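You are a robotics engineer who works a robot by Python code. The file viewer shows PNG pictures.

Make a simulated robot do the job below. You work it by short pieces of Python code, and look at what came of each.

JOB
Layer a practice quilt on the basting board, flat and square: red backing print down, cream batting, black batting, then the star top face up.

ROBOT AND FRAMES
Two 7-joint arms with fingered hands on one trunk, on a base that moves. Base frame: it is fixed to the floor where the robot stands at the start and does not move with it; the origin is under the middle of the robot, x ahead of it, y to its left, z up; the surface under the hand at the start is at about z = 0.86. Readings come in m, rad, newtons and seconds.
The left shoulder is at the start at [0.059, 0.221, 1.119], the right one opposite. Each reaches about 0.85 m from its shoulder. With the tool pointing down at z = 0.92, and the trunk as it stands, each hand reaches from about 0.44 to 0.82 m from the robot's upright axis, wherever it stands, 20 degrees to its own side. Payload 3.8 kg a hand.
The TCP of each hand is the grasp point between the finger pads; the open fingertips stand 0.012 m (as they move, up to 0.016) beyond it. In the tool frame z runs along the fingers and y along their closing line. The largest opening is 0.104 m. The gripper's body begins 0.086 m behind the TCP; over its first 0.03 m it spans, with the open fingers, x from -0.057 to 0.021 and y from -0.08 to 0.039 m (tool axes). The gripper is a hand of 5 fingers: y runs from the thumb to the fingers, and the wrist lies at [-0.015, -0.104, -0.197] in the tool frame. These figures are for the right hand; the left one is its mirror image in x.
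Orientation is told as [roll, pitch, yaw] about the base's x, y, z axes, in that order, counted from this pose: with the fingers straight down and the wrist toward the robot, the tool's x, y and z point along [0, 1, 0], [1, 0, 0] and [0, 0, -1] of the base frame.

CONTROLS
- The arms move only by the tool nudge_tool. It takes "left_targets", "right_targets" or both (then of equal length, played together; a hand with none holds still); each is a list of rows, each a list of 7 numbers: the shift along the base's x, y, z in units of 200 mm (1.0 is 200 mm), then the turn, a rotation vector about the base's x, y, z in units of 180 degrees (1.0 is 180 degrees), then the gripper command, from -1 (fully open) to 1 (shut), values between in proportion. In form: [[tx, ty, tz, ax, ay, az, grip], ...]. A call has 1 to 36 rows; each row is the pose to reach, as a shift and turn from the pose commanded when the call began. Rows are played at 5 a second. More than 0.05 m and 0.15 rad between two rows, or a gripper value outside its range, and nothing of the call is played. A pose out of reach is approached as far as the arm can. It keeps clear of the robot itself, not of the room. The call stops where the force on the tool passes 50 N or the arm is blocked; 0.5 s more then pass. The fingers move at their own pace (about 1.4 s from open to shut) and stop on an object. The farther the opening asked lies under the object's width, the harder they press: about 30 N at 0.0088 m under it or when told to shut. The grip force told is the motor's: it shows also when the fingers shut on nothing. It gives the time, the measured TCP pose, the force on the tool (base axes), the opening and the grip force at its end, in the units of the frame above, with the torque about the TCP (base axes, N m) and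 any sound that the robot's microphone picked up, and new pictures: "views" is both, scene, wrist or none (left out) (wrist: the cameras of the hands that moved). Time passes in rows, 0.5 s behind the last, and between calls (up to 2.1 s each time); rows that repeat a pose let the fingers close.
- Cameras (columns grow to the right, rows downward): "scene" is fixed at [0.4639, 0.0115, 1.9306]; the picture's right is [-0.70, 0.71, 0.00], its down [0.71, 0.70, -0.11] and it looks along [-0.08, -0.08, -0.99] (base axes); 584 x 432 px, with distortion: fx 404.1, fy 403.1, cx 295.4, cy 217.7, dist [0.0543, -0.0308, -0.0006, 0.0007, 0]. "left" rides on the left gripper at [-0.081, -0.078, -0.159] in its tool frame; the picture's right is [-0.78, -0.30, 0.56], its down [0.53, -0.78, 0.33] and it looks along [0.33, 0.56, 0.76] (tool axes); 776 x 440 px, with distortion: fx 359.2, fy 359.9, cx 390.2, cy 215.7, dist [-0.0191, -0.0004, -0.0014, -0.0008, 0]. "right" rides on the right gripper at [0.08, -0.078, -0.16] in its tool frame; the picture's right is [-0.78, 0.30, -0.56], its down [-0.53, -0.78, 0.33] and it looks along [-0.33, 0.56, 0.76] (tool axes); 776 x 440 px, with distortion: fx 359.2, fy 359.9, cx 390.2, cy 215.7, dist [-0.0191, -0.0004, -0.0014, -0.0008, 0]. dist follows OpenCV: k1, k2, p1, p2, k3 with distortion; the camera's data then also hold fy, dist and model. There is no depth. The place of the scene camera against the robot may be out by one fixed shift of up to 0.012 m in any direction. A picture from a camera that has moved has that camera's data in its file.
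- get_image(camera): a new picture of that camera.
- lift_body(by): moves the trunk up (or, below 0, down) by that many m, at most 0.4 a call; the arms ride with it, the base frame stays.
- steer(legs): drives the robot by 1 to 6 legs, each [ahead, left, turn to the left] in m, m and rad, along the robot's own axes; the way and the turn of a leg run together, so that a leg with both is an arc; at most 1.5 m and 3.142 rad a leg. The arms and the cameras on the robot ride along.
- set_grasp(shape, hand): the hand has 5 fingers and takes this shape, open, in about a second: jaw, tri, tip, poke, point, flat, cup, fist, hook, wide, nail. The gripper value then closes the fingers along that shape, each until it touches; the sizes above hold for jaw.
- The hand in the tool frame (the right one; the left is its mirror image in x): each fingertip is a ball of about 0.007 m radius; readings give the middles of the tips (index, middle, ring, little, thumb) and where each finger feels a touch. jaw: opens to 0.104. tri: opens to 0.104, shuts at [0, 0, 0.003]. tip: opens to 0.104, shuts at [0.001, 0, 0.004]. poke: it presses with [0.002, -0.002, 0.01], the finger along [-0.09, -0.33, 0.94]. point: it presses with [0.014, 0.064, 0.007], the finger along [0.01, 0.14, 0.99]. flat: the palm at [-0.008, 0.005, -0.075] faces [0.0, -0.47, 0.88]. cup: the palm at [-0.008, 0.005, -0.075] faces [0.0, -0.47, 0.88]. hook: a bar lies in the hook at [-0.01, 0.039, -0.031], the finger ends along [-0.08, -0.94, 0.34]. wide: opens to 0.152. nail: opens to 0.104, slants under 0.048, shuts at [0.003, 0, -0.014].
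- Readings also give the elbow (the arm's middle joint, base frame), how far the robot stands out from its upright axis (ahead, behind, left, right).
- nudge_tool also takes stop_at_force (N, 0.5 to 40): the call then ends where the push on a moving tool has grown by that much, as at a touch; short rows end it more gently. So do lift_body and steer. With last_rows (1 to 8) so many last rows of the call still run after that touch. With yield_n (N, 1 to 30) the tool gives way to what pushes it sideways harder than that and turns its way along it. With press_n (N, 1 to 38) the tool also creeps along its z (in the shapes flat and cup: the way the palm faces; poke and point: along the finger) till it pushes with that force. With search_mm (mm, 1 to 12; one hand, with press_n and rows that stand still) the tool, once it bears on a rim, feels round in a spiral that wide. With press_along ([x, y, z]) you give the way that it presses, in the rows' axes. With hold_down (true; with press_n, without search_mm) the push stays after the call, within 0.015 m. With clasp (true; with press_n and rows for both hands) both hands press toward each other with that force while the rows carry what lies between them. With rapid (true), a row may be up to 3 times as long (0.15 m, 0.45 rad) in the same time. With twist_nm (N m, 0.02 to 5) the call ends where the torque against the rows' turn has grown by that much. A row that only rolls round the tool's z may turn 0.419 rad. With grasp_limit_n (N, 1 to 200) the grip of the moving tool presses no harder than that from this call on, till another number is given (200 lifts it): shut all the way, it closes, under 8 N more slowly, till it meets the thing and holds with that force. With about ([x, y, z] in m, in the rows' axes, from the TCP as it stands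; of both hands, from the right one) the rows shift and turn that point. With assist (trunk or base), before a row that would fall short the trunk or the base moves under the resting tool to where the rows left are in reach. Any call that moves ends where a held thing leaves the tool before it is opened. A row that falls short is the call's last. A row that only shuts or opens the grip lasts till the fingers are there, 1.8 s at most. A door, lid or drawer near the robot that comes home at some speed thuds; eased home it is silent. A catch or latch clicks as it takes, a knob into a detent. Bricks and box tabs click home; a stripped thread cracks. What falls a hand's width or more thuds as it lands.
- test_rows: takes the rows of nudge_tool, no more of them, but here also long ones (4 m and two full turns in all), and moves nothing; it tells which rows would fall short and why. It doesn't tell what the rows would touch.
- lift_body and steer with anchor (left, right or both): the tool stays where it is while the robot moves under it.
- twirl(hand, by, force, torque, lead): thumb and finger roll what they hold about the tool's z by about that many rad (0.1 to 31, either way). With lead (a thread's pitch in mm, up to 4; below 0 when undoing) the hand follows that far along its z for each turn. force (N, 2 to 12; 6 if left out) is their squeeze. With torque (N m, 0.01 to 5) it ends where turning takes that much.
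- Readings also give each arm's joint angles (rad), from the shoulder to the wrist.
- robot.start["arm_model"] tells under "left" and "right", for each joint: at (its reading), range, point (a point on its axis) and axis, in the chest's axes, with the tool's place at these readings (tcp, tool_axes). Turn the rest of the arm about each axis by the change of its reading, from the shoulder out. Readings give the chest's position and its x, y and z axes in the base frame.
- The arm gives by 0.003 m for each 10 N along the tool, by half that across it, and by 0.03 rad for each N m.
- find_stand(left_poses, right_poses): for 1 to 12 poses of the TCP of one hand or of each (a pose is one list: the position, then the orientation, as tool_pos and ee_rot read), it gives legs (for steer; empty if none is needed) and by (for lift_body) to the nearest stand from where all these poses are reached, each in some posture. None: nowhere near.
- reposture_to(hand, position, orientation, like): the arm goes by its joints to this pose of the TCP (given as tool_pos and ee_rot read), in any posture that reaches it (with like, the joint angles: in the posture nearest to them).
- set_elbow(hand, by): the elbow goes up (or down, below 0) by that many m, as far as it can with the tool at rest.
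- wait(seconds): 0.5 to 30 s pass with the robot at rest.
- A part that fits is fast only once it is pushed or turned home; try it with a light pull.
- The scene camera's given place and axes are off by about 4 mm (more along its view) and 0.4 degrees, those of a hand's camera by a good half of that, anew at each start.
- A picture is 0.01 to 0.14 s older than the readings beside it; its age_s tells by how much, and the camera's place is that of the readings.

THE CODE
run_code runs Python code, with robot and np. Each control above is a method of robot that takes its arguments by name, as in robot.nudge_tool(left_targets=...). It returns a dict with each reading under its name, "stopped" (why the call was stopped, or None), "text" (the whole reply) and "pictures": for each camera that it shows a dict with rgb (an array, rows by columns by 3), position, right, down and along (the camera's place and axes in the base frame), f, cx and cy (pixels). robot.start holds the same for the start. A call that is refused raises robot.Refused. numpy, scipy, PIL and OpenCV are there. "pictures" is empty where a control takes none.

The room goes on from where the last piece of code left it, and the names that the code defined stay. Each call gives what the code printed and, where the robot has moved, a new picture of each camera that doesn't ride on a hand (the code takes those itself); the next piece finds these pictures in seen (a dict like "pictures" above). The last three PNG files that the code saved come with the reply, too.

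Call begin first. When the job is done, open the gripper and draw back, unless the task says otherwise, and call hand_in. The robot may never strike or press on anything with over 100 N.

Request:
begin()

```text
The code runs in /workdir/runs/start0.
time_s: 0.0
left_tool_pos: [0.4108, 0.1308, 1.058]
left_ee_rot: [0.0, -0.001, -0.001]
left_wrist_force: [0.5, -0.2, 0.0]
left_wrist_torque: [0.02, -0.01, 0.01]
left_grip_width: 0.1036
left_gripper_force: 0.1
left_shape: jaw
left_fingertips: [[-0.0061, 0.0582, 0.0035], [0.0113, 0.0582, 0.0041], [0.0283, 0.06, 0.0005], [0.0429, 0.057, -0.019], [-0.0002, -0.06, 0.0015]]
left_joint angles: [1.415, 0.801, -0.735, 2.367, 1.126, -2.011, 1.187]
left_elbow: [0.2728, 0.4196, 1.0692]
right_tool_pos: [0.4262, -0.3056, 1.1711]
right_ee_rot: [-0.001, -0.001, -0.001]
right_wrist_force: [0.2, -0.6, 0.4]
right_wrist_torque: [0.02, -0.02, -0.01]
right_grip_width: 0.1035
right_gripper_force: 0.0
right_shape: jaw
right_fingertips: [[0.0059, 0.0586, 0.0022], [-0.0103, 0.0592, 0.0044], [-0.0281, 0.0582, 0.0], [-0.0422, 0.0577, -0.019], [0.0001, -0.0591, 0.0012]]
right_joint angles: [0.337, 1.962, 0.464, 2.042, 1.861, -1.372, 0.623]
right_elbow: [0.0675, -0.4858, 1.2461]
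trunk travel left (down, up): [-0.2, 0.256]
robot x, y, heading: [-0.0048, -0.001, 0.002]
stands out: [0.503, 0.316, 0.487, 0.564]
chest position: [0.0203, -0.0006, 1.1259]
chest axes: [[0.9851, 0.0, -0.1721], [0.0, 1.0, 0.0], [0.1721, 0.0, 0.9851]]
at 0 s; pictures: scene
```

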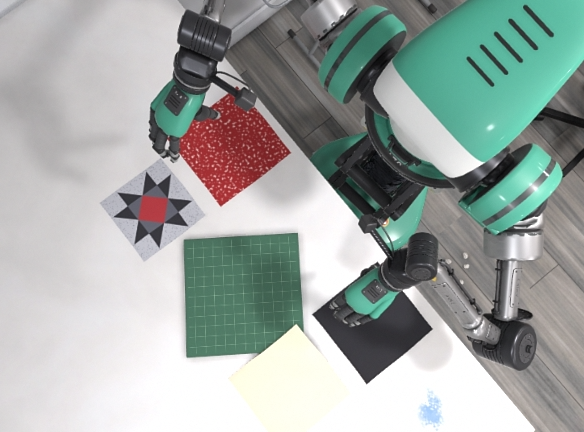

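```python
from PIL import Image
import cv2, json
print(robot.start.keys())
print(robot.start['arm_model'])
pics={}
for c in ['scene','left','right']:
    r=robot.get_image(camera=c)
    p=r['pictures'][c]
    pics[c]=p
    print(c,{k:v for k,v in p.items() if k!='rgb'})
Image.fromarray(pics['scene']['rgb']).resize((1752,1296),Image.BICUBIC).save('s.png')
Image.fromarray(pics['left']['rgb']).save('l.png')
Image.fromarray(pics['right']['rgb']).save('r.png')
```

```text
dict_keys(['stopped', 'text', 'time_s', 'left_tool_pos', 'left_ee_rot', 'left_wrist_force', 'left_wrist_torque', 'left_grip_width', 'left_gripper_force', 'left_shape', 'left_fingertips', 'left_joint angles', 'left_elbow', 'right_tool_pos', 'right_ee_rot', 'right_wrist_force', 'right_wrist_torque', 'right_grip_width', 'right_gripper_force', 'right_shape', 'right_fingertips', 'right_joint angles', 'right_elbow', 'trunk travel left (down, up)', 'robot x, y, heading', 'stands out', 'chest position', 'chest axes', 'pictures', 'arm_model'])
{'left': {'at': [1.41476, 0.80041, -0.73426, 2.36667, 1.12609, -2.0101, 1.18682], 'range': [[-1.15192, 2.96706], [-0.40143, 2.56563], [-2.56563, 2.56563], [0.03491, 2.51327], [-2.86234, 2.86234], [-2.00713, 2.00713], [-3.00197, 3.00197]], 'point': [[0.0397, 0.1521, 0.0002], [0.0397, 0.2211, 0.0002], [0.1, 0.284, -0.0092], [0.2581, 0.4169, -0.0118], [0.2765, 0.3338, 0.0563], [0.259, 0.1466, 0.1763], [0.2991, 0.1466, 0.1388]], 'axis': [[0.0, -1.0, 0.0], [0.1551, 0.0, 0.9879], [-0.688, -0.7176, 0.108], [0.4223, -0.517, -0.7445], [0.0788, 0.8392, -0.5381], [-0.6334, -0.3747, -0.677], [-0.7302, -0.0001, 0.6832]], 'slides': [False, False, False, False, False, False, False], 'tcp': [0.3958, 0.1317, 0.0], 'tool_axes': [[-0.0001, 1.0, 0.0001], [0.9851, 0.0001, 0.172], [0.172, 0.0001, -0.9851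]]}, 'right': {'at': [0.33667, 1.96262, 0.46338, 2.04186, 1.86, -1.3727, 0.62221], 'range': [[-1.15192, 2.96706], [-0.40143, 2.56563], [-2.56563, 2.56563], [0.03491, 2.51327], [-2.86234, 2.86234], [-2.00713, 2.00713], [-3.00197, 3.00197]], 'point': [[0.0397, -0.152, 0.0002], [0.0397, -0.2211, 0.0002], [0.0287, -0.302, 0.0318], [0.0238, -0.4859, 0.1258], [0.1022, -0.448, 0.1914], [0.2556, -0.3205, 0.2912], [0.2957, -0.3205, 0.2536]], 'axis': [[0.0, -1.0, 0.0], [-0.9438, 0.0, -0.3305], [-0.1262, -0.9242, 0.3604], [-0.6951, 0.3416, 0.6325], [0.6879, 0.5716, 0.4473], [0.3983, -0.8125, 0.4257], [0.7303, 0.0001, -0.6831]], 'slides': [False, False, False, False, False, False, False], 'tcp': [0.3924, -0.3055, 0.1149], 'tool_axes': [[-0.0001, 1.0, 0.0], [0.9851, 0.0002, 0.1721], [0.1721, 0.0, -0.9851]]}}
scene {'position': array([0.4639, 0.0115, 1.9306]), 'right': array([-0.7045,  0.7097,  0.    ]), 'down': array([ 0.7051,  0.6999, -0.1134]), 'along': array([-0.0805, -0.0799, -0.9936]), 'f': 404.1, 'cx': 295.4, 'cy': 217.7, 'fy': 403.1, 'dist': array([ 0.0543, -0.0308, -0.0006,  0.0007,  0.    ]), 'model': 'radial', 'age_s': 0.016}
left {'position': array([0.3319, 0.0519, 1.2171]), 'right': array([-0.2965, -0.7758, -0.5571]), 'down': array([-0.7771,  0.535 , -0.3315]), 'along': array([ 0.5552,  0.3347, -0.7615]), 'f': 359.2, 'cx': 390.2, 'cy': 215.7, 'fy': 359.9, 'dist': array([-0.0191, -0.0004, -0.0014, -0.0008,  0.    ]), 'model': 'radial', 'age_s': 0.022}
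right {'position': array([ 0.3485, -0.2247,  1.3307]), 'right': array([ 0.2979, -0.7763,  0.5556]), 'down': array([-0.776 , -0.5358, -0.3326]), 'along': array([ 0.5559, -0.3321, -0.7621]), 'f': 359.2, 'cx': 390.2, 'cy': 215.7, 'fy': 359.9, 'dist': array([-0.0191, -0.0004, -0.0014, -0.0008,  0.    ]), 'model': 'radial', 'age_s': 0.031}
at 0 s; pictures: s.png, l.png, r.png
```

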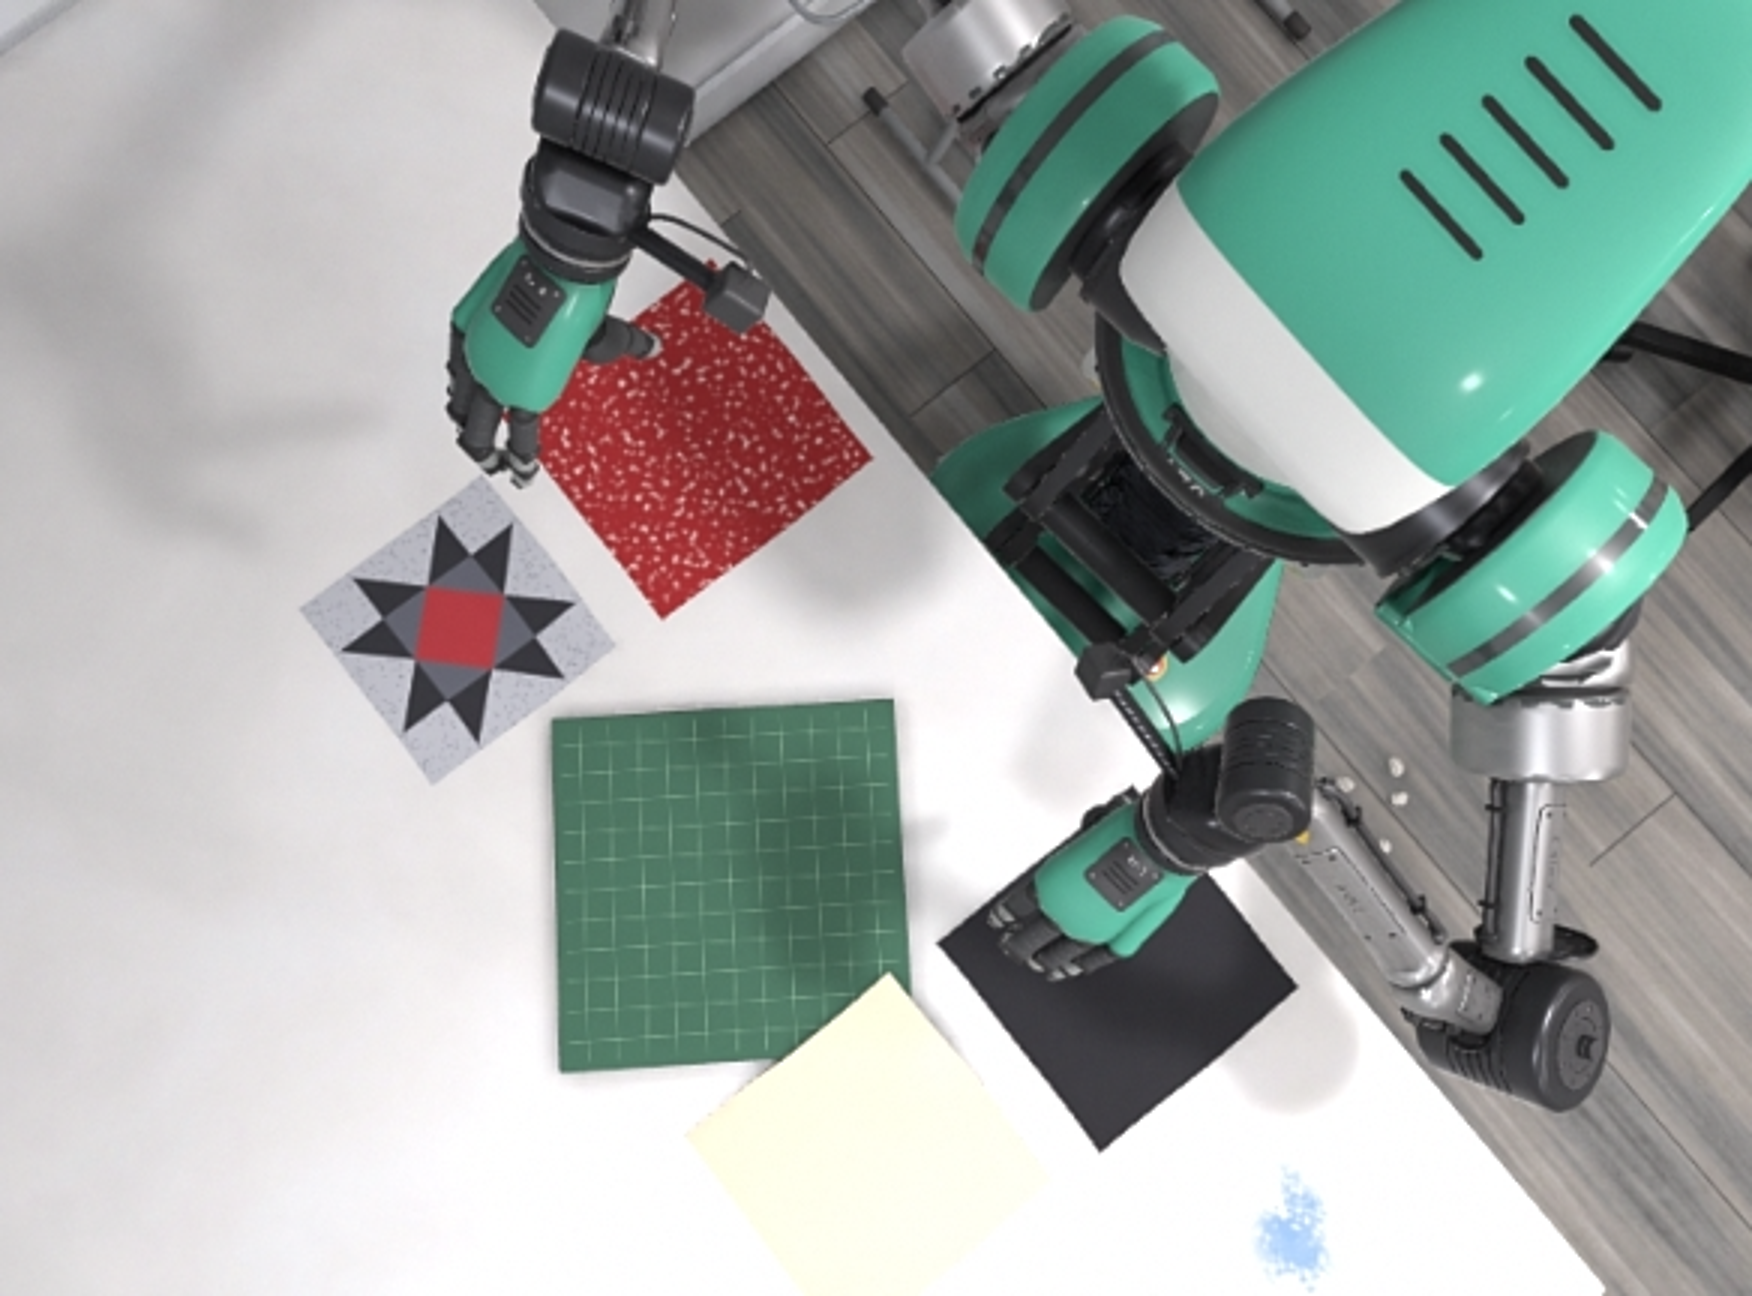

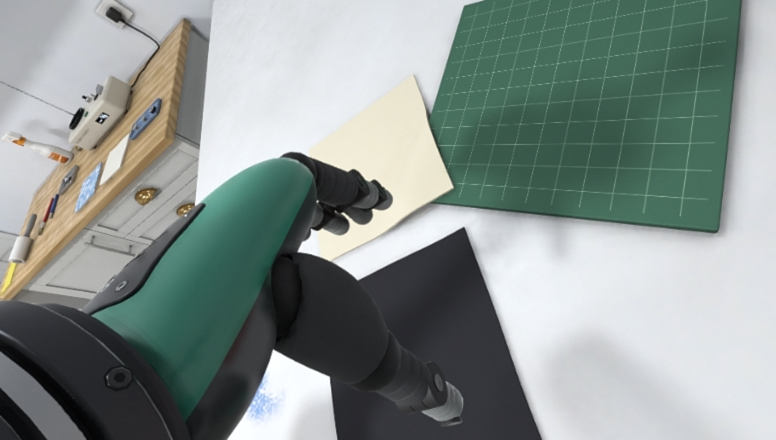

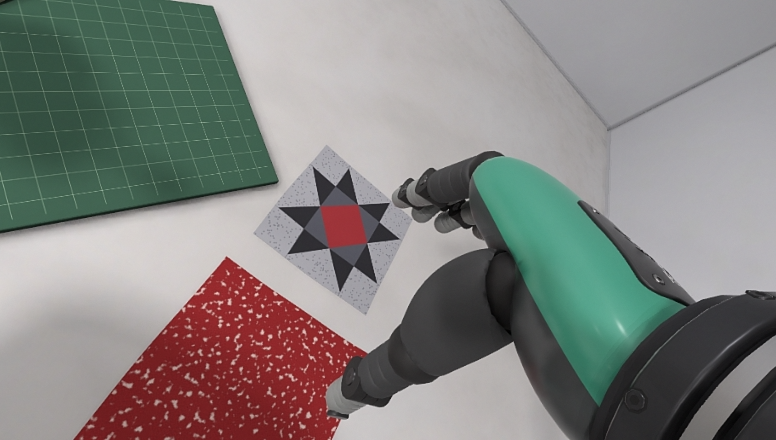

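```python
def ray(p,u,v):
    K=np.array([[p['f'],0,p['cx']],[0,p.get('fy',p['f']),p['cy']],[0,0,1]])
    d=np.array(p.get('dist',np.zeros(5)),float)
    xy=cv2.undistortPoints(np.array([[[u,v]]],float),K,d)[0,0]
    return np.array(p['right'])*xy[0]+np.array(p['down'])*xy[1]+np.array(p['along'])
def bp(p,u,v,z=0.86):
    r=ray(p,u,v); o=np.array(p['position'])
    return o+r*(z-o[2])/r[2]
def proj(p,X):
    X=np.atleast_2d(np.array(X,float))-np.array(p['position'])
    R=np.array([p['right'],p['down'],p['along']])
    K=np.array([[p['f'],0,p['cx']],[0,p.get('fy',p['f']),p['cy']],[0,0,1]])
    uv,_=cv2.projectPoints(X@R.T,np.zeros(3),np.zeros(3),K,np.array(p['dist'],float))
    return uv[:,0,:]
def tri(obs):
    A=np.zeros((3,3));b=np.zeros(3)
    for p,u,v in obs:
        r=ray(p,u,v);r/=np.linalg.norm(r)
        M=np.eye(3)-np.outer(r,r);A+=M;b+=M@np.array(p['position'])
    return np.linalg.solve(A,b)
np.set_printoptions(precision=4,suppress=True,linewidth=160)
S=pics['scene']
def s3(u,v): return ((u+0.5)/3-0.5,(v+0.5)/3-0.5)
objs={'board':[(553,718),(893,699),(914,1056),(560,1072)],'red':[(712,259),(873,459),(664,620),(503,414)],'star':[(483,474),(616,647),(433,785),(299,609)],'black':[(937,943),(1135,786),(1297,987),(1101,1152)],'cream':[(889,972),(1050,1172),(846,1340),(686,1134)]}
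for k,c in objs.items():
    P=np.array([bp(S,*s3(*q),z=0.868 if k=='board' else 0.86) for q in c])
    print(k,P[:,:2].tolist() and np.round(P[:,:2],3).tolist(),'ctr',P.mean(0),'sides',np.round([np.linalg.norm(P[i]-P[(i+1)%4]) for i in range(4)],3),'ang',np.round([np.degrees(np.arctan2(*(P[(i+1)%4]-P[i])[1::-1])) for i in range(4)],1))
print('table edge',bp(S,*s3(680,160)),bp(S,*s3(1600,1290)))
print(tri([(S,*s3(664,620)),(pics['right'],226,256)]))
print(tri([(S,*s3(433,785)),(pics['right'],327,145)]))
print(tri([(S,*s3(616,647)),(pics['right'],254,233)]))
print(tri([(S,*s3(553,718)),(pics['right'],277,181)]))
print(tri([(S,*s3(893,699)),(pics['left'],719,229)]))
print(tri([(S,*s3(937,943)),(pics['left'],465,227)]))
print(tri([(S,*s3(889,972)),(pics['left'],453,188)]))
print(tri([(S,*s3(560,1072)),(pics['left'],464,5),(pics['right'],213,6)]))
```

```text
board [[0.624, -0.242], [0.402, -0.042], [0.605, 0.184], [0.824, -0.019]] ctr [ 0.6138 -0.0299  0.868 ] sides [0.298 0.304 0.298 0.299] ang [ 138.    48.1  -42.9 -132.1]
red [[0.231, -0.446], [0.26, -0.209], [0.495, -0.237], [0.466, -0.475]] ctr [ 0.3632 -0.3419  0.86  ] sides [0.239 0.237 0.24  0.237] ang [ 83.1  -6.8 -96.9 173. ]
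star [[0.517, -0.447], [0.542, -0.25], [0.738, -0.275], [0.715, -0.472]] ctr [ 0.6281 -0.3609  0.86  ] sides [0.199 0.197 0.198 0.199] ang [ 82.8  -7.2 -96.7 173. ]
black [[0.525, 0.133], [0.307, 0.161], [0.334, 0.376], [0.551, 0.351]] ctr [0.4294 0.2553 0.86  ] sides [0.22  0.216 0.218 0.219] ang [172.6  82.8  -6.6 -96.6]
cream [[0.572, 0.121], [0.593, 0.332], [0.806, 0.303], [0.787, 0.093]] ctr [0.6894 0.2121 0.86  ] sides [0.212 0.216 0.211 0.217] ang [ 84.4  -7.6 -95.3 172.5]
table edge [ 0.1855 -0.5345  0.86  ] [0.3392 0.7124 0.86  ]
[ 0.4966 -0.2396  0.8564]
[ 0.7396 -0.2772  0.856 ]
[ 0.5437 -0.2536  0.8515]
[ 0.6242 -0.2426  0.8653]
[ 0.4005 -0.0445  0.8705]
[0.5265 0.1326 0.848 ]
[0.5719 0.1199 0.8618]
[ 0.8257 -0.0205  0.8638]
at 0 s; pictures: none, as the robot has not moved
```

```python
import time
from scipy.spatial.transform import Rotation as Rot, Slerp
R0=np.array([[0,1,0],[1,0,0],[0,0,-1]],float).T
ST=dict(robot.start)
def upd(r):
    for k,v in r.items():
        if k not in('pictures',): ST[k]=v
    return r
def pose(h): return np.array(ST[h+'_tool_pos'],float),Rot.from_euler('xyz',ST[h+'_ee_rot'])
def E(roll=0,pitch=0,yaw=0): return Rot.from_euler('xyz',[roll,pitch,yaw],degrees=True)
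def Y(yaw=0,pitch=0,roll=0): return E(roll,pitch,yaw)
GR={'left':-1.0,'right':-1.0}
def g_of(w): return float(np.clip(1-2*w/0.104,-1,1))
def mkrows(h,ps,Rs,gs):
    p0,r0=pose(h)
    return [list((np.array(p)-p0)/0.2)+list((R*r0.inv()).as_rotvec()/np.pi)+[float(g)] for p,R,g in zip(ps,Rs,gs)]
def brief(r,hs=('left','right')):
    if r.get('stopped'): print('STOPPED:',r['stopped'])
    for h in hs:
        print(h,'p',np.array(ST[h+'_tool_pos']),'rot',np.round(np.degrees(ST[h+'_ee_rot']),1),'F',ST[h+'_wrist_force'],'w',ST[h+'_grip_width'],'gf',ST[h+'_gripper_force'])
def move(L=None,R=None,step=0.03,rstep=0.12,hold=0,n=None,quiet=False,**kw):
    """L,R = (pos or None, Rot or None, grip or None)"""
    T={h:t for h,t in(('left',L),('right',R)) if t is not None}
    N=1;D={}
    for h,t in T.items():
        t=list(t)+[None]*(3-len(t));p0,r0=pose(h)
        p=p0 if t[0] is None else np.array(t[0],float); r=r0 if t[1] is None else t[1]; g=GR[h] if t[2] is None else t[2]
        D[h]=(p0,r0,p,r,g)
        N=max(N,int(np.ceil(np.linalg.norm(p-p0)/step)),int(np.ceil((r*r0.inv()).magnitude()/rstep)))
    if n: N=max(N,n)
    assert N+hold<=36,N
    a={}
    for h,(p0,r0,p,r,g) in D.items():
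        rv=(r*r0.inv()).as_rotvec(); s=[(i+1)/N for i in range(N)]+[1]*hold
        a[h+'_targets']=mkrows(h,[p0+(p-p0)*x for x in s],[Rot.from_rotvec(rv*x)*r0 for x in s],[g]*len(s)); GR[h]=g
    r=upd(robot.nudge_tool(**a,**kw))
    if not quiet or r.get('stopped'): brief(r,T.keys())
    return r
def test(L=None,R=None):
    a={}
    for h,t in(('left',L),('right',R)):
        if t is not None: a[h+'_targets']=mkrows(h,[t[0]],[t[1]],[0])
    r=robot.test_rows(**a); print(r['text']); return r
def snap(c,fn=None,scale=1,crop=None):
    p=robot.get_image(camera=c)['pictures'][c]; pics[c]=p
    if fn:
        im=Image.fromarray(p['rgb'])
        if crop: im=im.crop(crop)
        if scale!=1: im=im.resize((int(im.width*scale),int(im.height*scale)),Image.BICUBIC)
        im.save(fn)
    return p
test(L=([0.6,0.3,0.87],Y(-7)))
test(L=([0.78,0.3,0.87],Y(-7)))
test(L=([0.61,0.13,0.88],Y(-42)),R=([0.47,-0.03,0.88],Y(-42)))
test(L=([0.77,-0.02,0.88],Y(-42)),R=([0.62,-0.18,0.88],Y(-42)))
def PP(p,yaw,pitch=0): return list(p)+list(Y(yaw,pitch).as_euler('xyz'))
print(robot.find_stand(left_poses=[PP([0.61,0.13,0.88],-42),PP([0.77,-0.02,1.1],-42)],right_poses=[PP([0.47,-0.03,0.88],-42),PP([0.62,-0.18,1.1],-42)])['text'])
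```

```text
every row is in reach
left fingertips at the last pose, as now bent (base frame): [[0.656, 0.288, 0.867], [0.659, 0.305, 0.866], [0.662, 0.321, 0.87], [0.661, 0.337, 0.889], [0.541, 0.308, 0.868]]
left hand would fall short: row 1 (row 1: the arm is stretched; short by 0.008 m and 0.0 rad; the last pose is in reach with the trunk moved by -0.15 m; with assist the robot looks for a place from which the rows are in reach)
left fingertips at the last pose, as now bent (base frame): [[0.836, 0.288, 0.867], [0.839, 0.305, 0.866], [0.842, 0.321, 0.87], [0.841, 0.337, 0.889], [0.721, 0.308, 0.868]]
right hand would fall short: row 1 (row 1: joint 1, 2 at its end (1 is at the shoulder); short by 0.074 m and 0.14 rad; another posture of the arm reaches the last pose; with assist the robot looks for a place from which the rows are in reach)
left fingertips at the last pose, as now bent (base frame): [[0.648, 0.088, 0.877], [0.66, 0.1, 0.876], [0.673, 0.112, 0.88], [0.68, 0.125, 0.899], [0.565, 0.17, 0.878]]
right fingertips at the last pose, as now bent (base frame): [[0.517, -0.064, 0.878], [0.507, -0.078, 0.877], [0.495, -0.09, 0.88], [0.484, -0.1, 0.899], [0.426, 0.009, 0.879]]
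left hand would fall short: row 1 (row 1: the arm is stretched; short by 0.04 m and 0.07 rad; the last pose is in reach with the trunk moved by -0.15 m; with assist the robot looks for a place from which the rows are in reach)
right hand would fall short: row 1 (row 1: joint 1, 2 at its end (1 is at the shoulder); short by 0.006 m and 0.017 rad; another posture of the arm reaches the last pose; with assist the robot looks for a place from which the rows are in reach)
left fingertips at the last pose, as now bent (base frame): [[0.808, -0.062, 0.877], [0.82, -0.05, 0.876], [0.833, -0.038, 0.88], [0.84, -0.025, 0.899], [0.725, 0.02, 0.878]]
right fingertips at the last pose, as now bent (base frame): [[0.667, -0.214, 0.878], [0.657, -0.228, 0.877], [0.645, -0.24, 0.88], [0.634, -0.25, 0.899], [0.576, -0.141, 0.879]]
legs: None
by: None
at 0 s; pictures: scene
```

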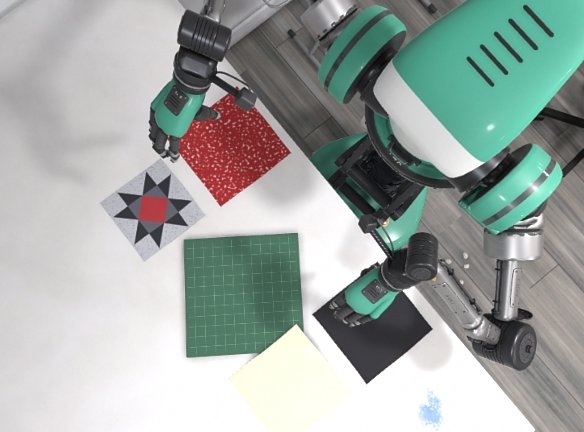

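```python
AM=robot.start['arm_model']
def fk(h,q,full=False):
    m=AM[h]; R=np.eye(3); t=np.zeros(3); pts=[];axs=[]
    for i in range(7):
        a=np.array(m['axis'][i]);a=a/np.linalg.norm(a);p=np.array(m['point'][i])
        pts.append(R@p+t);axs.append(R@a)
        Ri=Rot.from_rotvec(a*(q[i]-m['at'][i])).as_matrix()
        t=R@(p-Ri@p)+t; R=R@Ri
    P=R@np.array(m['tcp'])+t; A=R@np.array(m['tool_axes']).T
    return (P,A,np.array(pts),np.array(axs)) if full else (P,A)
def chest(): return np.array(ST['chest position']),np.array(ST['chest axes']).T
for h in('left','right'):
    c,C=chest();P,A,pts,axs=fk(h,ST[h+'_joint angles'],True)
    print(c+C@P,C@A,'\n',(c+pts@C.T))
def ik(h,p,R,q0,ch=None,it=60,marg=0.03):
    c,C=ch if ch is not None else chest()
    pt=C.T@(np.array(p)-c); At=C.T@R.as_matrix()@R0
    rg=np.array(AM[h]['range']); lo=rg[:,0]+marg;hi=rg[:,1]-marg
    q=np.clip(np.array(q0,float),lo,hi)
    for k in range(it):
        P,A,pts,axs=fk(h,q,True)
        e=np.r_[pt-P,0.25*Rot.from_matrix(At@A.T).as_rotvec()]
        if np.linalg.norm(e)<3e-4: break
        J=np.r_[np.cross(axs,P-pts).T,0.25*axs.T]
        w=np.ones(7)
        for _ in range(3):
            Jw=J*w; dq=w*(Jw.T@np.linalg.solve(Jw@Jw.T+1e-4*np.eye(6),e))
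            bad=((q<=lo+1e-6)&(dq<0))|((q>=hi-1e-6)&(dq>0))
            if not bad.any(): break
            w[bad]=0
        s=np.abs(dq).max()
        if s>0.3: dq*=0.3/s
        q=np.clip(q+dq,lo,hi)
    return q,np.linalg.norm(e)
Image.fromarray(pics['left']['rgb']).crop((280,40,560,300)).resize((1120,1040),Image.BICUBIC).save('a.png')
Image.fromarray(pics['right']['rgb']).crop((150,120,450,400)).resize((1200,1120),Image.BICUBIC).save('b.png')
```

```text
[0.4101 0.1314 1.0576] [[-0.0009  1.     -0.0005]
 [ 1.      0.0009  0.0014]
 [ 0.0014 -0.0005 -1.    ]] 
 [[0.0594 0.1515 1.1193]
 [0.0594 0.2205 1.1193]
 [0.1172 0.2834 1.0997]
 [0.2724 0.4164 1.0699]
 [0.3023 0.3333 1.1338]
 [0.3057 0.146  1.2549]
 [0.3388 0.1461 1.211 ]]
[ 0.4266 -0.3057  1.1718] [[-0.0005  1.      0.0009]
 [ 1.      0.0006  0.002 ]
 [ 0.0021  0.0009 -1.    ]] 
 [[ 0.0594 -0.1526  1.1193]
 [ 0.0594 -0.2217  1.1193]
 [ 0.054  -0.3026  1.1522]
 [ 0.0654 -0.4866  1.2456]
 [ 0.1538 -0.4487  1.2968]
 [ 0.322  -0.3211  1.3689]
 [ 0.3551 -0.321   1.325 ]]
at 0 s; pictures: a.png, b.png
```

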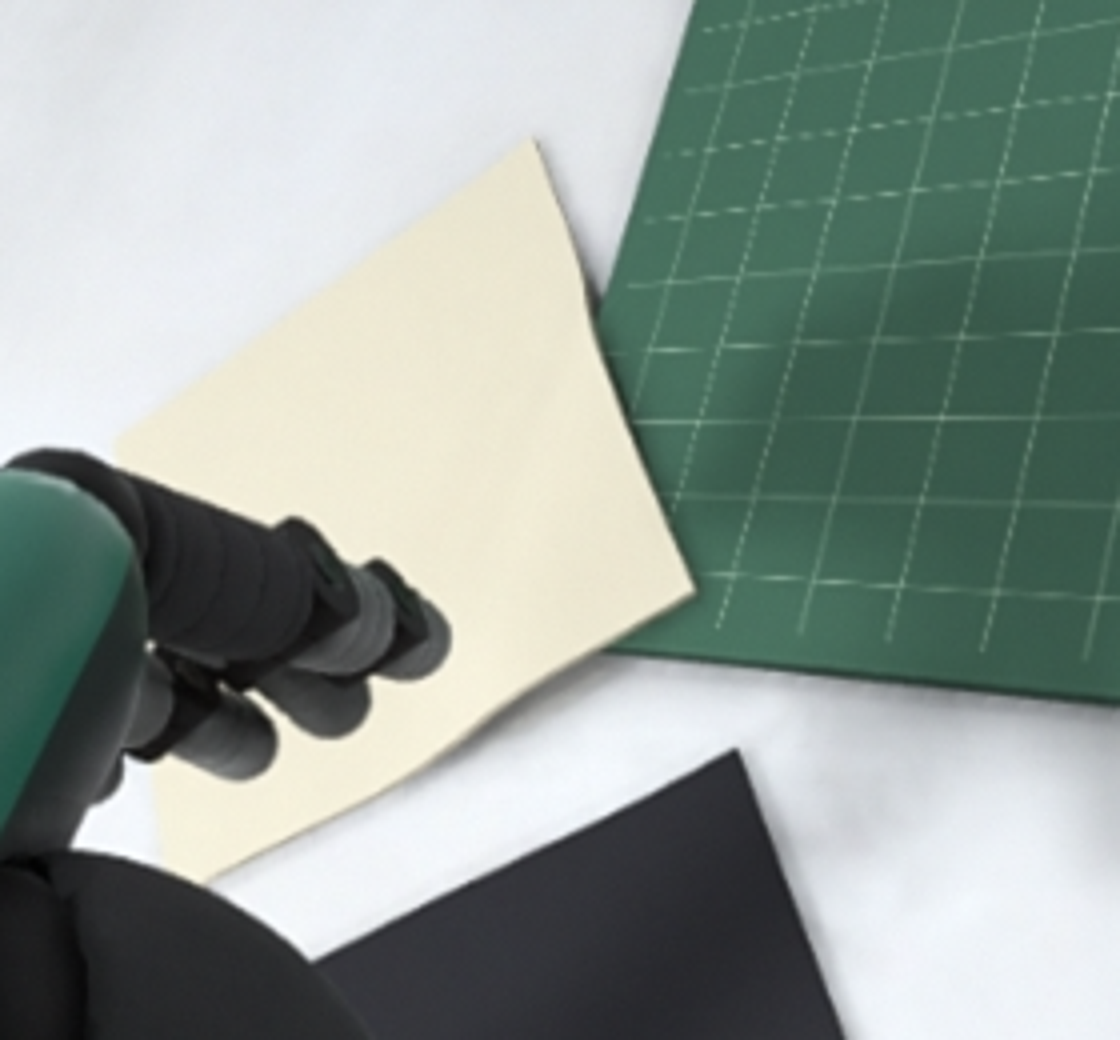

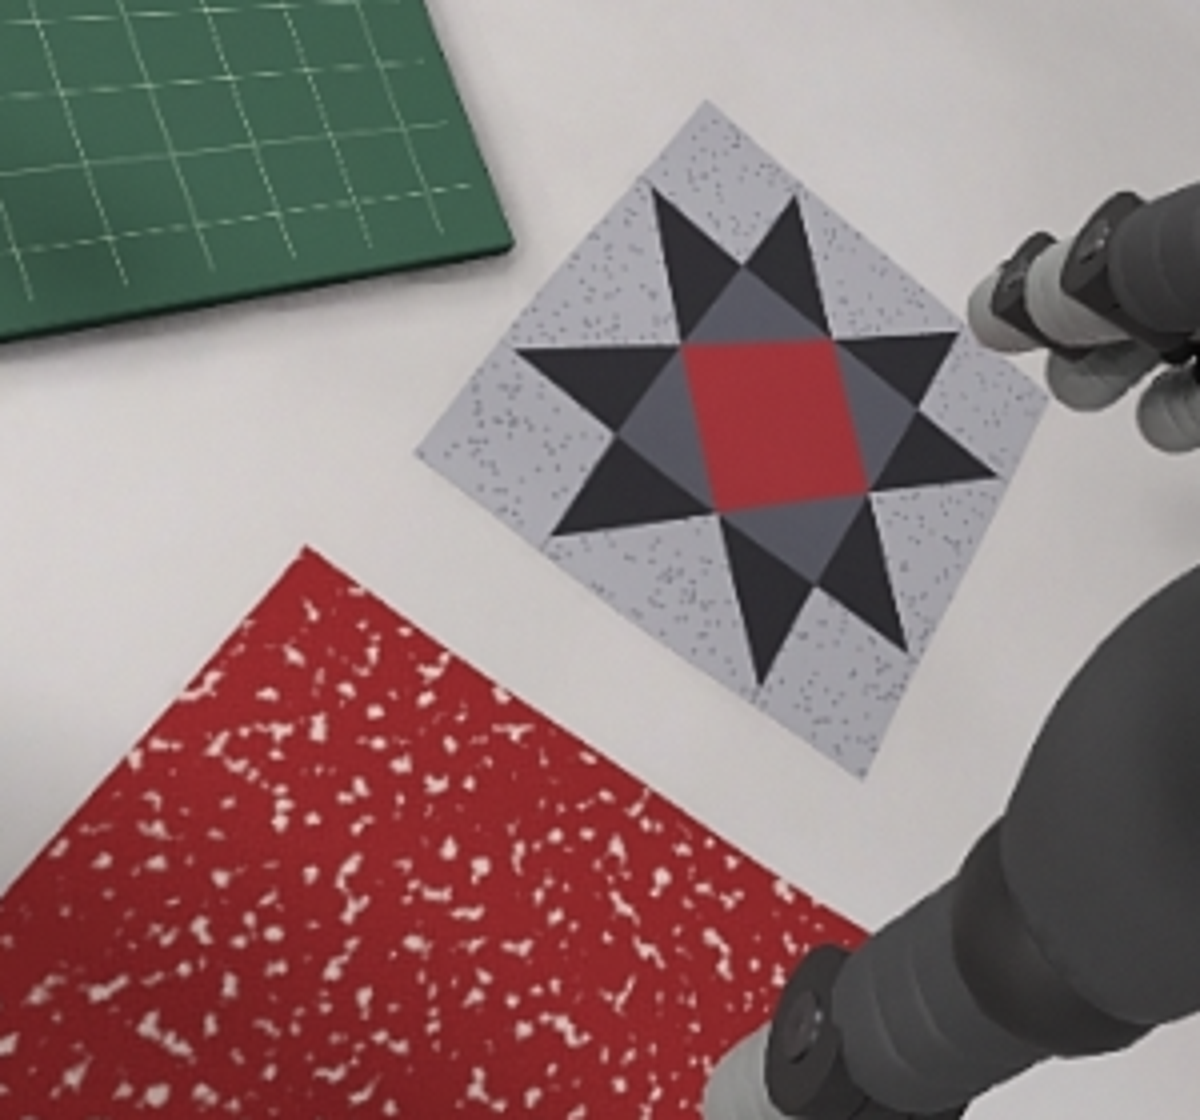

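```python
q0L=np.array(AM['left']['at']); 
seeds=[q0L,np.array([0.8,0.8,-0.3,1.6,1.0,-1.0,0.6]),np.array([0.337,1.962,-0.464,2.042,-1.861,-1.372,-0.623]),np.array([0.5,1.0,0.0,1.5,-1.0,-1.0,-0.5])]
print(AM['left']['axis'],AM['right']['axis'])
c0,C0=chest()
def reach(h,p,R,seeds,ch=None):
    best=None
    for s in seeds:
        q,e=ik(h,p,R,s,ch)
        if best is None or e<best[1]: best=(q,e)
        if e<1e-3: break
    return best
t=time.time()
for z in (0.87,1.12):
  for yaw in (-42,-20,0,20):
    print('z',z,'yaw',yaw)
    for y in (0.4,0.3,0.2,0.1,0.0,-0.1):
        print('  y %5.2f'%y,''.join('#' if reach('left',[x,y,z],Y(yaw),seeds[:1])[1]<1e-3 else '.' for x in np.arange(0.25,0.91,0.05)))
print(time.time()-t)
```

```text
[[0.0, -1.0, 0.0], [0.1551, 0.0, 0.9879], [-0.688, -0.7176, 0.108], [0.4223, -0.517, -0.7445], [0.0788, 0.8392, -0.5381], [-0.6334, -0.3747, -0.677], [-0.7302, -0.0001, 0.6832]] [[0.0, -1.0, 0.0], [-0.9438, 0.0, -0.3305], [-0.1262, -0.9242, 0.3604], [-0.6951, 0.3416, 0.6325], [0.6879, 0.5716, 0.4473], [0.3983, -0.8125, 0.4257], [0.7303, 0.0001, -0.6831]]
z 0.87 yaw -42
  y  0.40 #########.....
  y  0.30 ..########....
  y  0.20 ...#######....
  y  0.10 ...#######....
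  y  0.00 ..########....
  y -0.10 ##########....
z 0.87 yaw -20
  y  0.40 .#########....
  y  0.30 ...########...
  y  0.20 ....#######...
  y  0.10 ...########...
  y  0.00 ..#########...
  y -0.10 ##########....
z 0.87 yaw 0
  y  0.40 ..#########...
  y  0.30 ...########...
  y  0.20 ....#######...
  y  0.10 ...########...
  y  0.00 ..#########...
  y -0.10 ##########....
z 0.87 yaw 20
  y  0.40 ...########...
  y  0.30 ....#######...
  y  0.20 ....#######...
  y  0.10 ...########...
  y  0.00 ##########....
  y -0.10 #########.....
z 1.12 yaw -42
  y  0.40 #########.....
  y  0.30 #########.....
  y  0.20 .#########....
  y  0.10 .#########....
  y  0.00 ##########....
  y -0.10 #########.....
z 1.12 yaw -20
  y  0.40 #########.....
  y  0.30 .#########....
  y  0.20 ..########....
  y  0.10 ..########....
  y  0.00 ##########....
  y -0.10 #########.....
z 1.12 yaw 0
  y  0.40 ##########....
  y  0.30 .#########....
  y  0.20 ..#########...
  y  0.10 .#########....
  y  0.00 ##########....
  y -0.10 #########.....
z 1.12 yaw 20
  y  0.40 ##########....
  y  0.30 ..#########...
  y  0.20 ..#########...
  y  0.10 ##########....
  y  0.00 ##########....
  y -0.10 ########......
12.997539520263672
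at 0 s; pictures: none, as the robot has not moved
```

```python
for nm,q,z in [('stand hub',(1625,345),0.1),('stand leg end',(1750,370),0.1),('leg2',(1690,520),0.05),('leg2b',(1750,465),0.1),('trolley foot1',(873,97),0.03),('trolley foot2',(1297,25),0.03),('crumb',(1397,767),0),('base right',(937,470),0.25),('base left',(1285,565),0.25),('base leftfront',(1200,750),0.25),('cabinet',(690,140),0.0),('trunk',(1000,550),0.5),('trunk',(1000,550),0.7),('trunk',(1160,670),0.5)]:
    print(nm,bp(S,*s3(*q),z=z))
qL=np.array(AM['left']['at'])
for sg in ([1,1,1,1,1,1,1],[1,1,-1,1,-1,1,-1]):
    print(fk('right',qL*np.array(sg)))
Image.fromarray(S['rgb']).crop((280,0,584,300)).resize((1216,1200),Image.BICUBIC).save('a.png')
```

```text
stand hub [-0.8221  0.3311  0.1   ]
stand leg end [-0.9229  0.4912  0.1   ]
leg2 [-0.7143  0.5964  0.05  ]
leg2b [-0.8097  0.5884  0.1   ]
trolley foot1 [-0.3303 -0.8102  0.03  ]
trolley foot2 [-0.9073 -0.3989  0.03  ]
crumb [-0.1295  0.5508  0.    ]
base right [ 0.0912 -0.259   0.25  ]
base left [-0.1532  0.1825  0.25  ]
base leftfront [0.1189 0.276  0.25  ]
cabinet [-0.0742 -0.9862  0.    ]
trunk [ 0.1635 -0.0963  0.5   ]
trunk [ 0.2055 -0.0812  0.7   ]
trunk [0.1343 0.1387 0.5   ]
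(array([ 0.3957, -0.1317,  0.    ]), array([[ 0.0003,  0.9852,  0.1718],
       [ 1.    , -0.0002, -0.    ],
       [ 0.    ,  0.1718, -0.9852]]))
(array([-0.0208, -0.5709,  0.0655]), array([[ 0.9875,  0.0221, -0.1564],
       [-0.03  , -0.9462, -0.3224],
       [-0.155 ,  0.323 , -0.9336]]))
at 0 s; pictures: a.png
```

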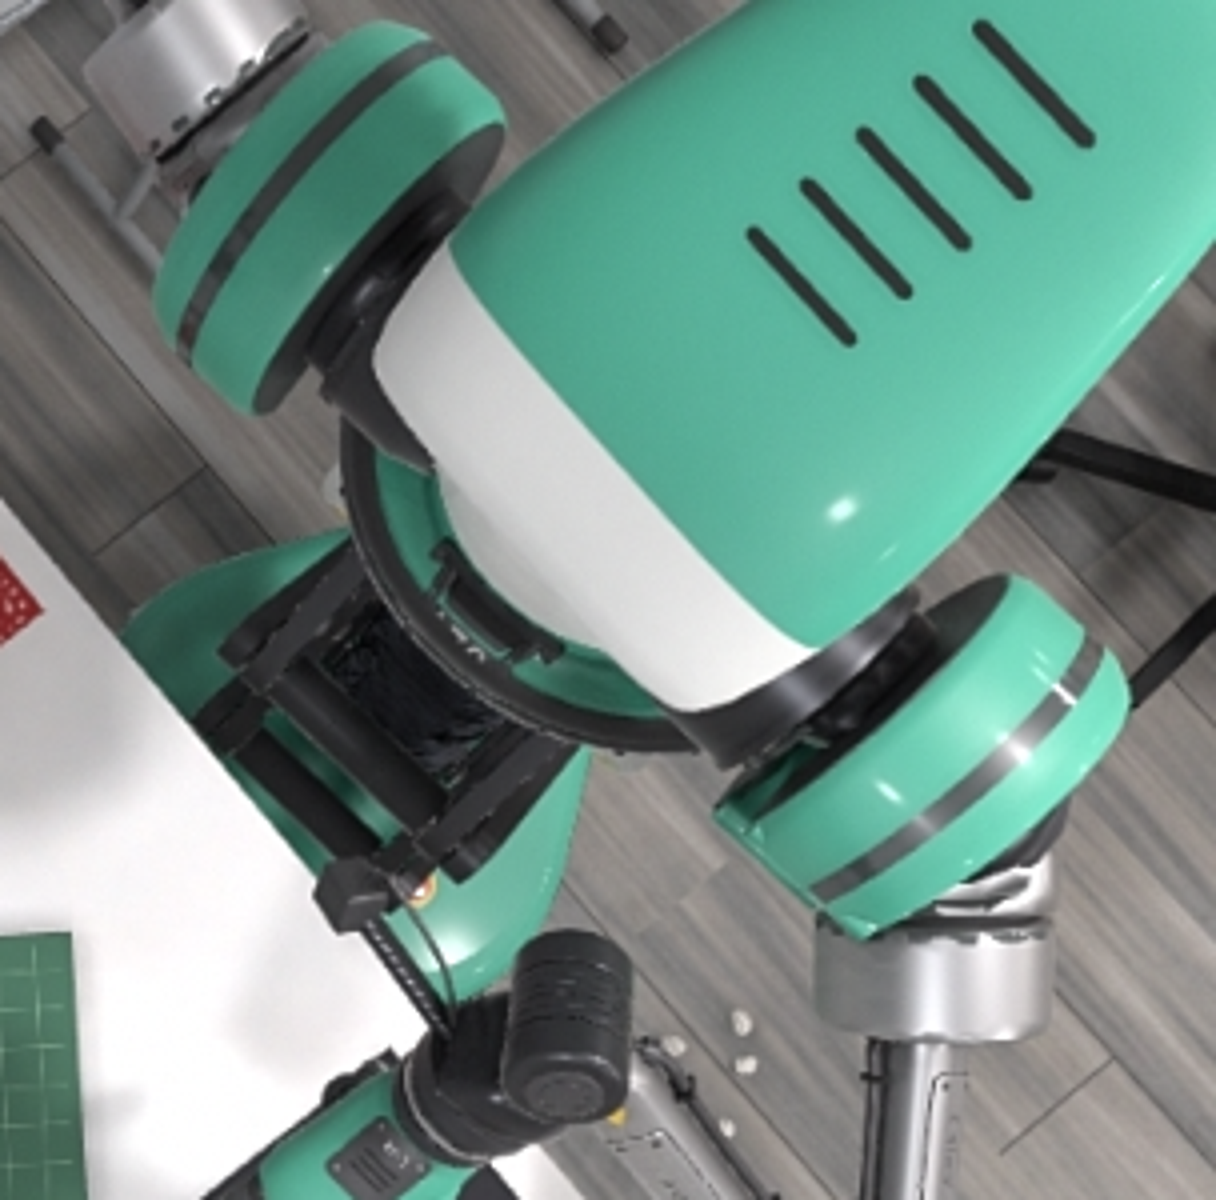

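```python
r=move(L=([0.48,0.17,1.08],Y(-20)),R=([0.48,-0.17,1.08],Y(20)))
print(r['text'])
r=upd(robot.steer(legs=[[0.0,0.0,-0.122],[-0.01,0.32,0]]))
print(r['text'])
snap('scene','s.png',3)
```

```text
left p [0.4778 0.1685 1.0807] rot [  0.1   0.2 -20.1] F [0.1, -0.5, 0.0] w 0.1036 gf 0.0
right p [ 0.4795 -0.1691  1.0794] rot [ 0.  -0.3 20.2] F [-0.6, -0.8, 0.8] w 0.1035 gf 0.1
time_s: 1.9
left_tool_pos: [0.4778, 0.1685, 1.0807]
left_ee_rot: [0.001, 0.003, -0.35]
left_wrist_force: [0.1, -0.5, 0.0]
left_wrist_torque: [-0.01, -0.02, -0.01]
left_grip_width: 0.1036
left_gripper_force: 0.0
left_shape: jaw
left_fingertips: [[-0.0061, 0.0582, 0.0035], [0.0113, 0.0582, 0.0041], [0.0283, 0.06, 0.0005], [0.0429, 0.057, -0.019], [-0.0002, -0.06, 0.0015]]
left_joint angles: [1.463, 0.96, -0.744, 2.091, 1.307, -1.66, 0.613]
left_elbow: [0.2442, 0.4478, 1.09]
right_tool_pos: [0.4795, -0.1691, 1.0794]
right_ee_rot: [0.0, -0.005, 0.353]
right_wrist_force: [-0.6, -0.8, 0.8]
right_wrist_torque: [0.0, -0.01, 0.01]
right_grip_width: 0.1035
right_gripper_force: 0.1
right_shape: jaw
right_fingertips: [[0.0059, 0.0586, 0.0022], [-0.0103, 0.0592, 0.0044], [-0.0281, 0.0582, 0.0], [-0.0422, 0.0577, -0.019], [0.0001, -0.0591, 0.0012]]
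right_joint angles: [-0.133, 2.253, 0.63, 2.091, 1.899, -0.869, 0.59]
right_elbow: [0.1401, -0.438, 1.3011]
left joints allow a turn about the tool's z of: [3.142, -2.793]
right joints allow a turn about the tool's z of: [1.571, -2.269]
trunk travel left (down, up): [-0.2, 0.256]
robot x, y, heading: [-0.0048, -0.001, 0.002]
stands out: [0.558, 0.316, 0.527, 0.516]
chest position: [0.0191, -0.0014, 1.1267]
chest axes: [[0.9853, 0.0, -0.1708], [0.0, 1.0, 0.0003], [0.1708, -0.0003, 0.9853]]
time_s: 4.8
left_tool_pos: [0.5244, 0.4252, 1.0797]
left_ee_rot: [0.003, 0.004, -0.471]
left_wrist_force: [0.3, -0.1, -1.1]
left_wrist_torque: [0.04, 0.01, -0.05]
left_grip_width: 0.1036
left_gripper_force: 0.0
left_shape: jaw
left_fingertips: [[-0.0061, 0.0582, 0.0035], [0.0113, 0.0582, 0.0041], [0.0283, 0.06, 0.0005], [0.0429, 0.057, -0.019], [-0.0002, -0.06, 0.0015]]
left_joint angles: [1.461, 0.962, -0.744, 2.091, 1.307, -1.658, 0.613]
left_elbow: [0.3223, 0.7306, 1.0949]
right_tool_pos: [0.4853, 0.0875, 1.0797]
right_ee_rot: [-0.001, 0.002, 0.228]
right_wrist_force: [-0.6, 0.0, 0.2]
right_wrist_torque: [0.01, 0.04, 0.02]
right_grip_width: 0.1035
right_gripper_force: 0.1
right_shape: jaw
right_fingertips: [[0.0059, 0.0586, 0.0022], [-0.0103, 0.0592, 0.0044], [-0.0281, 0.0582, 0.0], [-0.0422, 0.0577, -0.019], [0.0001, -0.0591, 0.0012]]
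right_joint angles: [-0.133, 2.253, 0.63, 2.087, 1.904, -0.876, 0.586]
right_elbow: [0.1192, -0.1334, 1.3043]
trunk travel left (down, up): [-0.201, 0.256]
robot x, y, heading: [0.027, 0.3121, -0.121]
stands out: [0.559, 0.323, 0.526, 0.517]
chest position: [0.0492, 0.3127, 1.1271]
chest axes: [[0.978, -0.1192, -0.1714], [0.1213, 0.9926, 0.0013], [0.17, -0.022, 0.9852]]
at 5 s; pictures: scene, s.png
```

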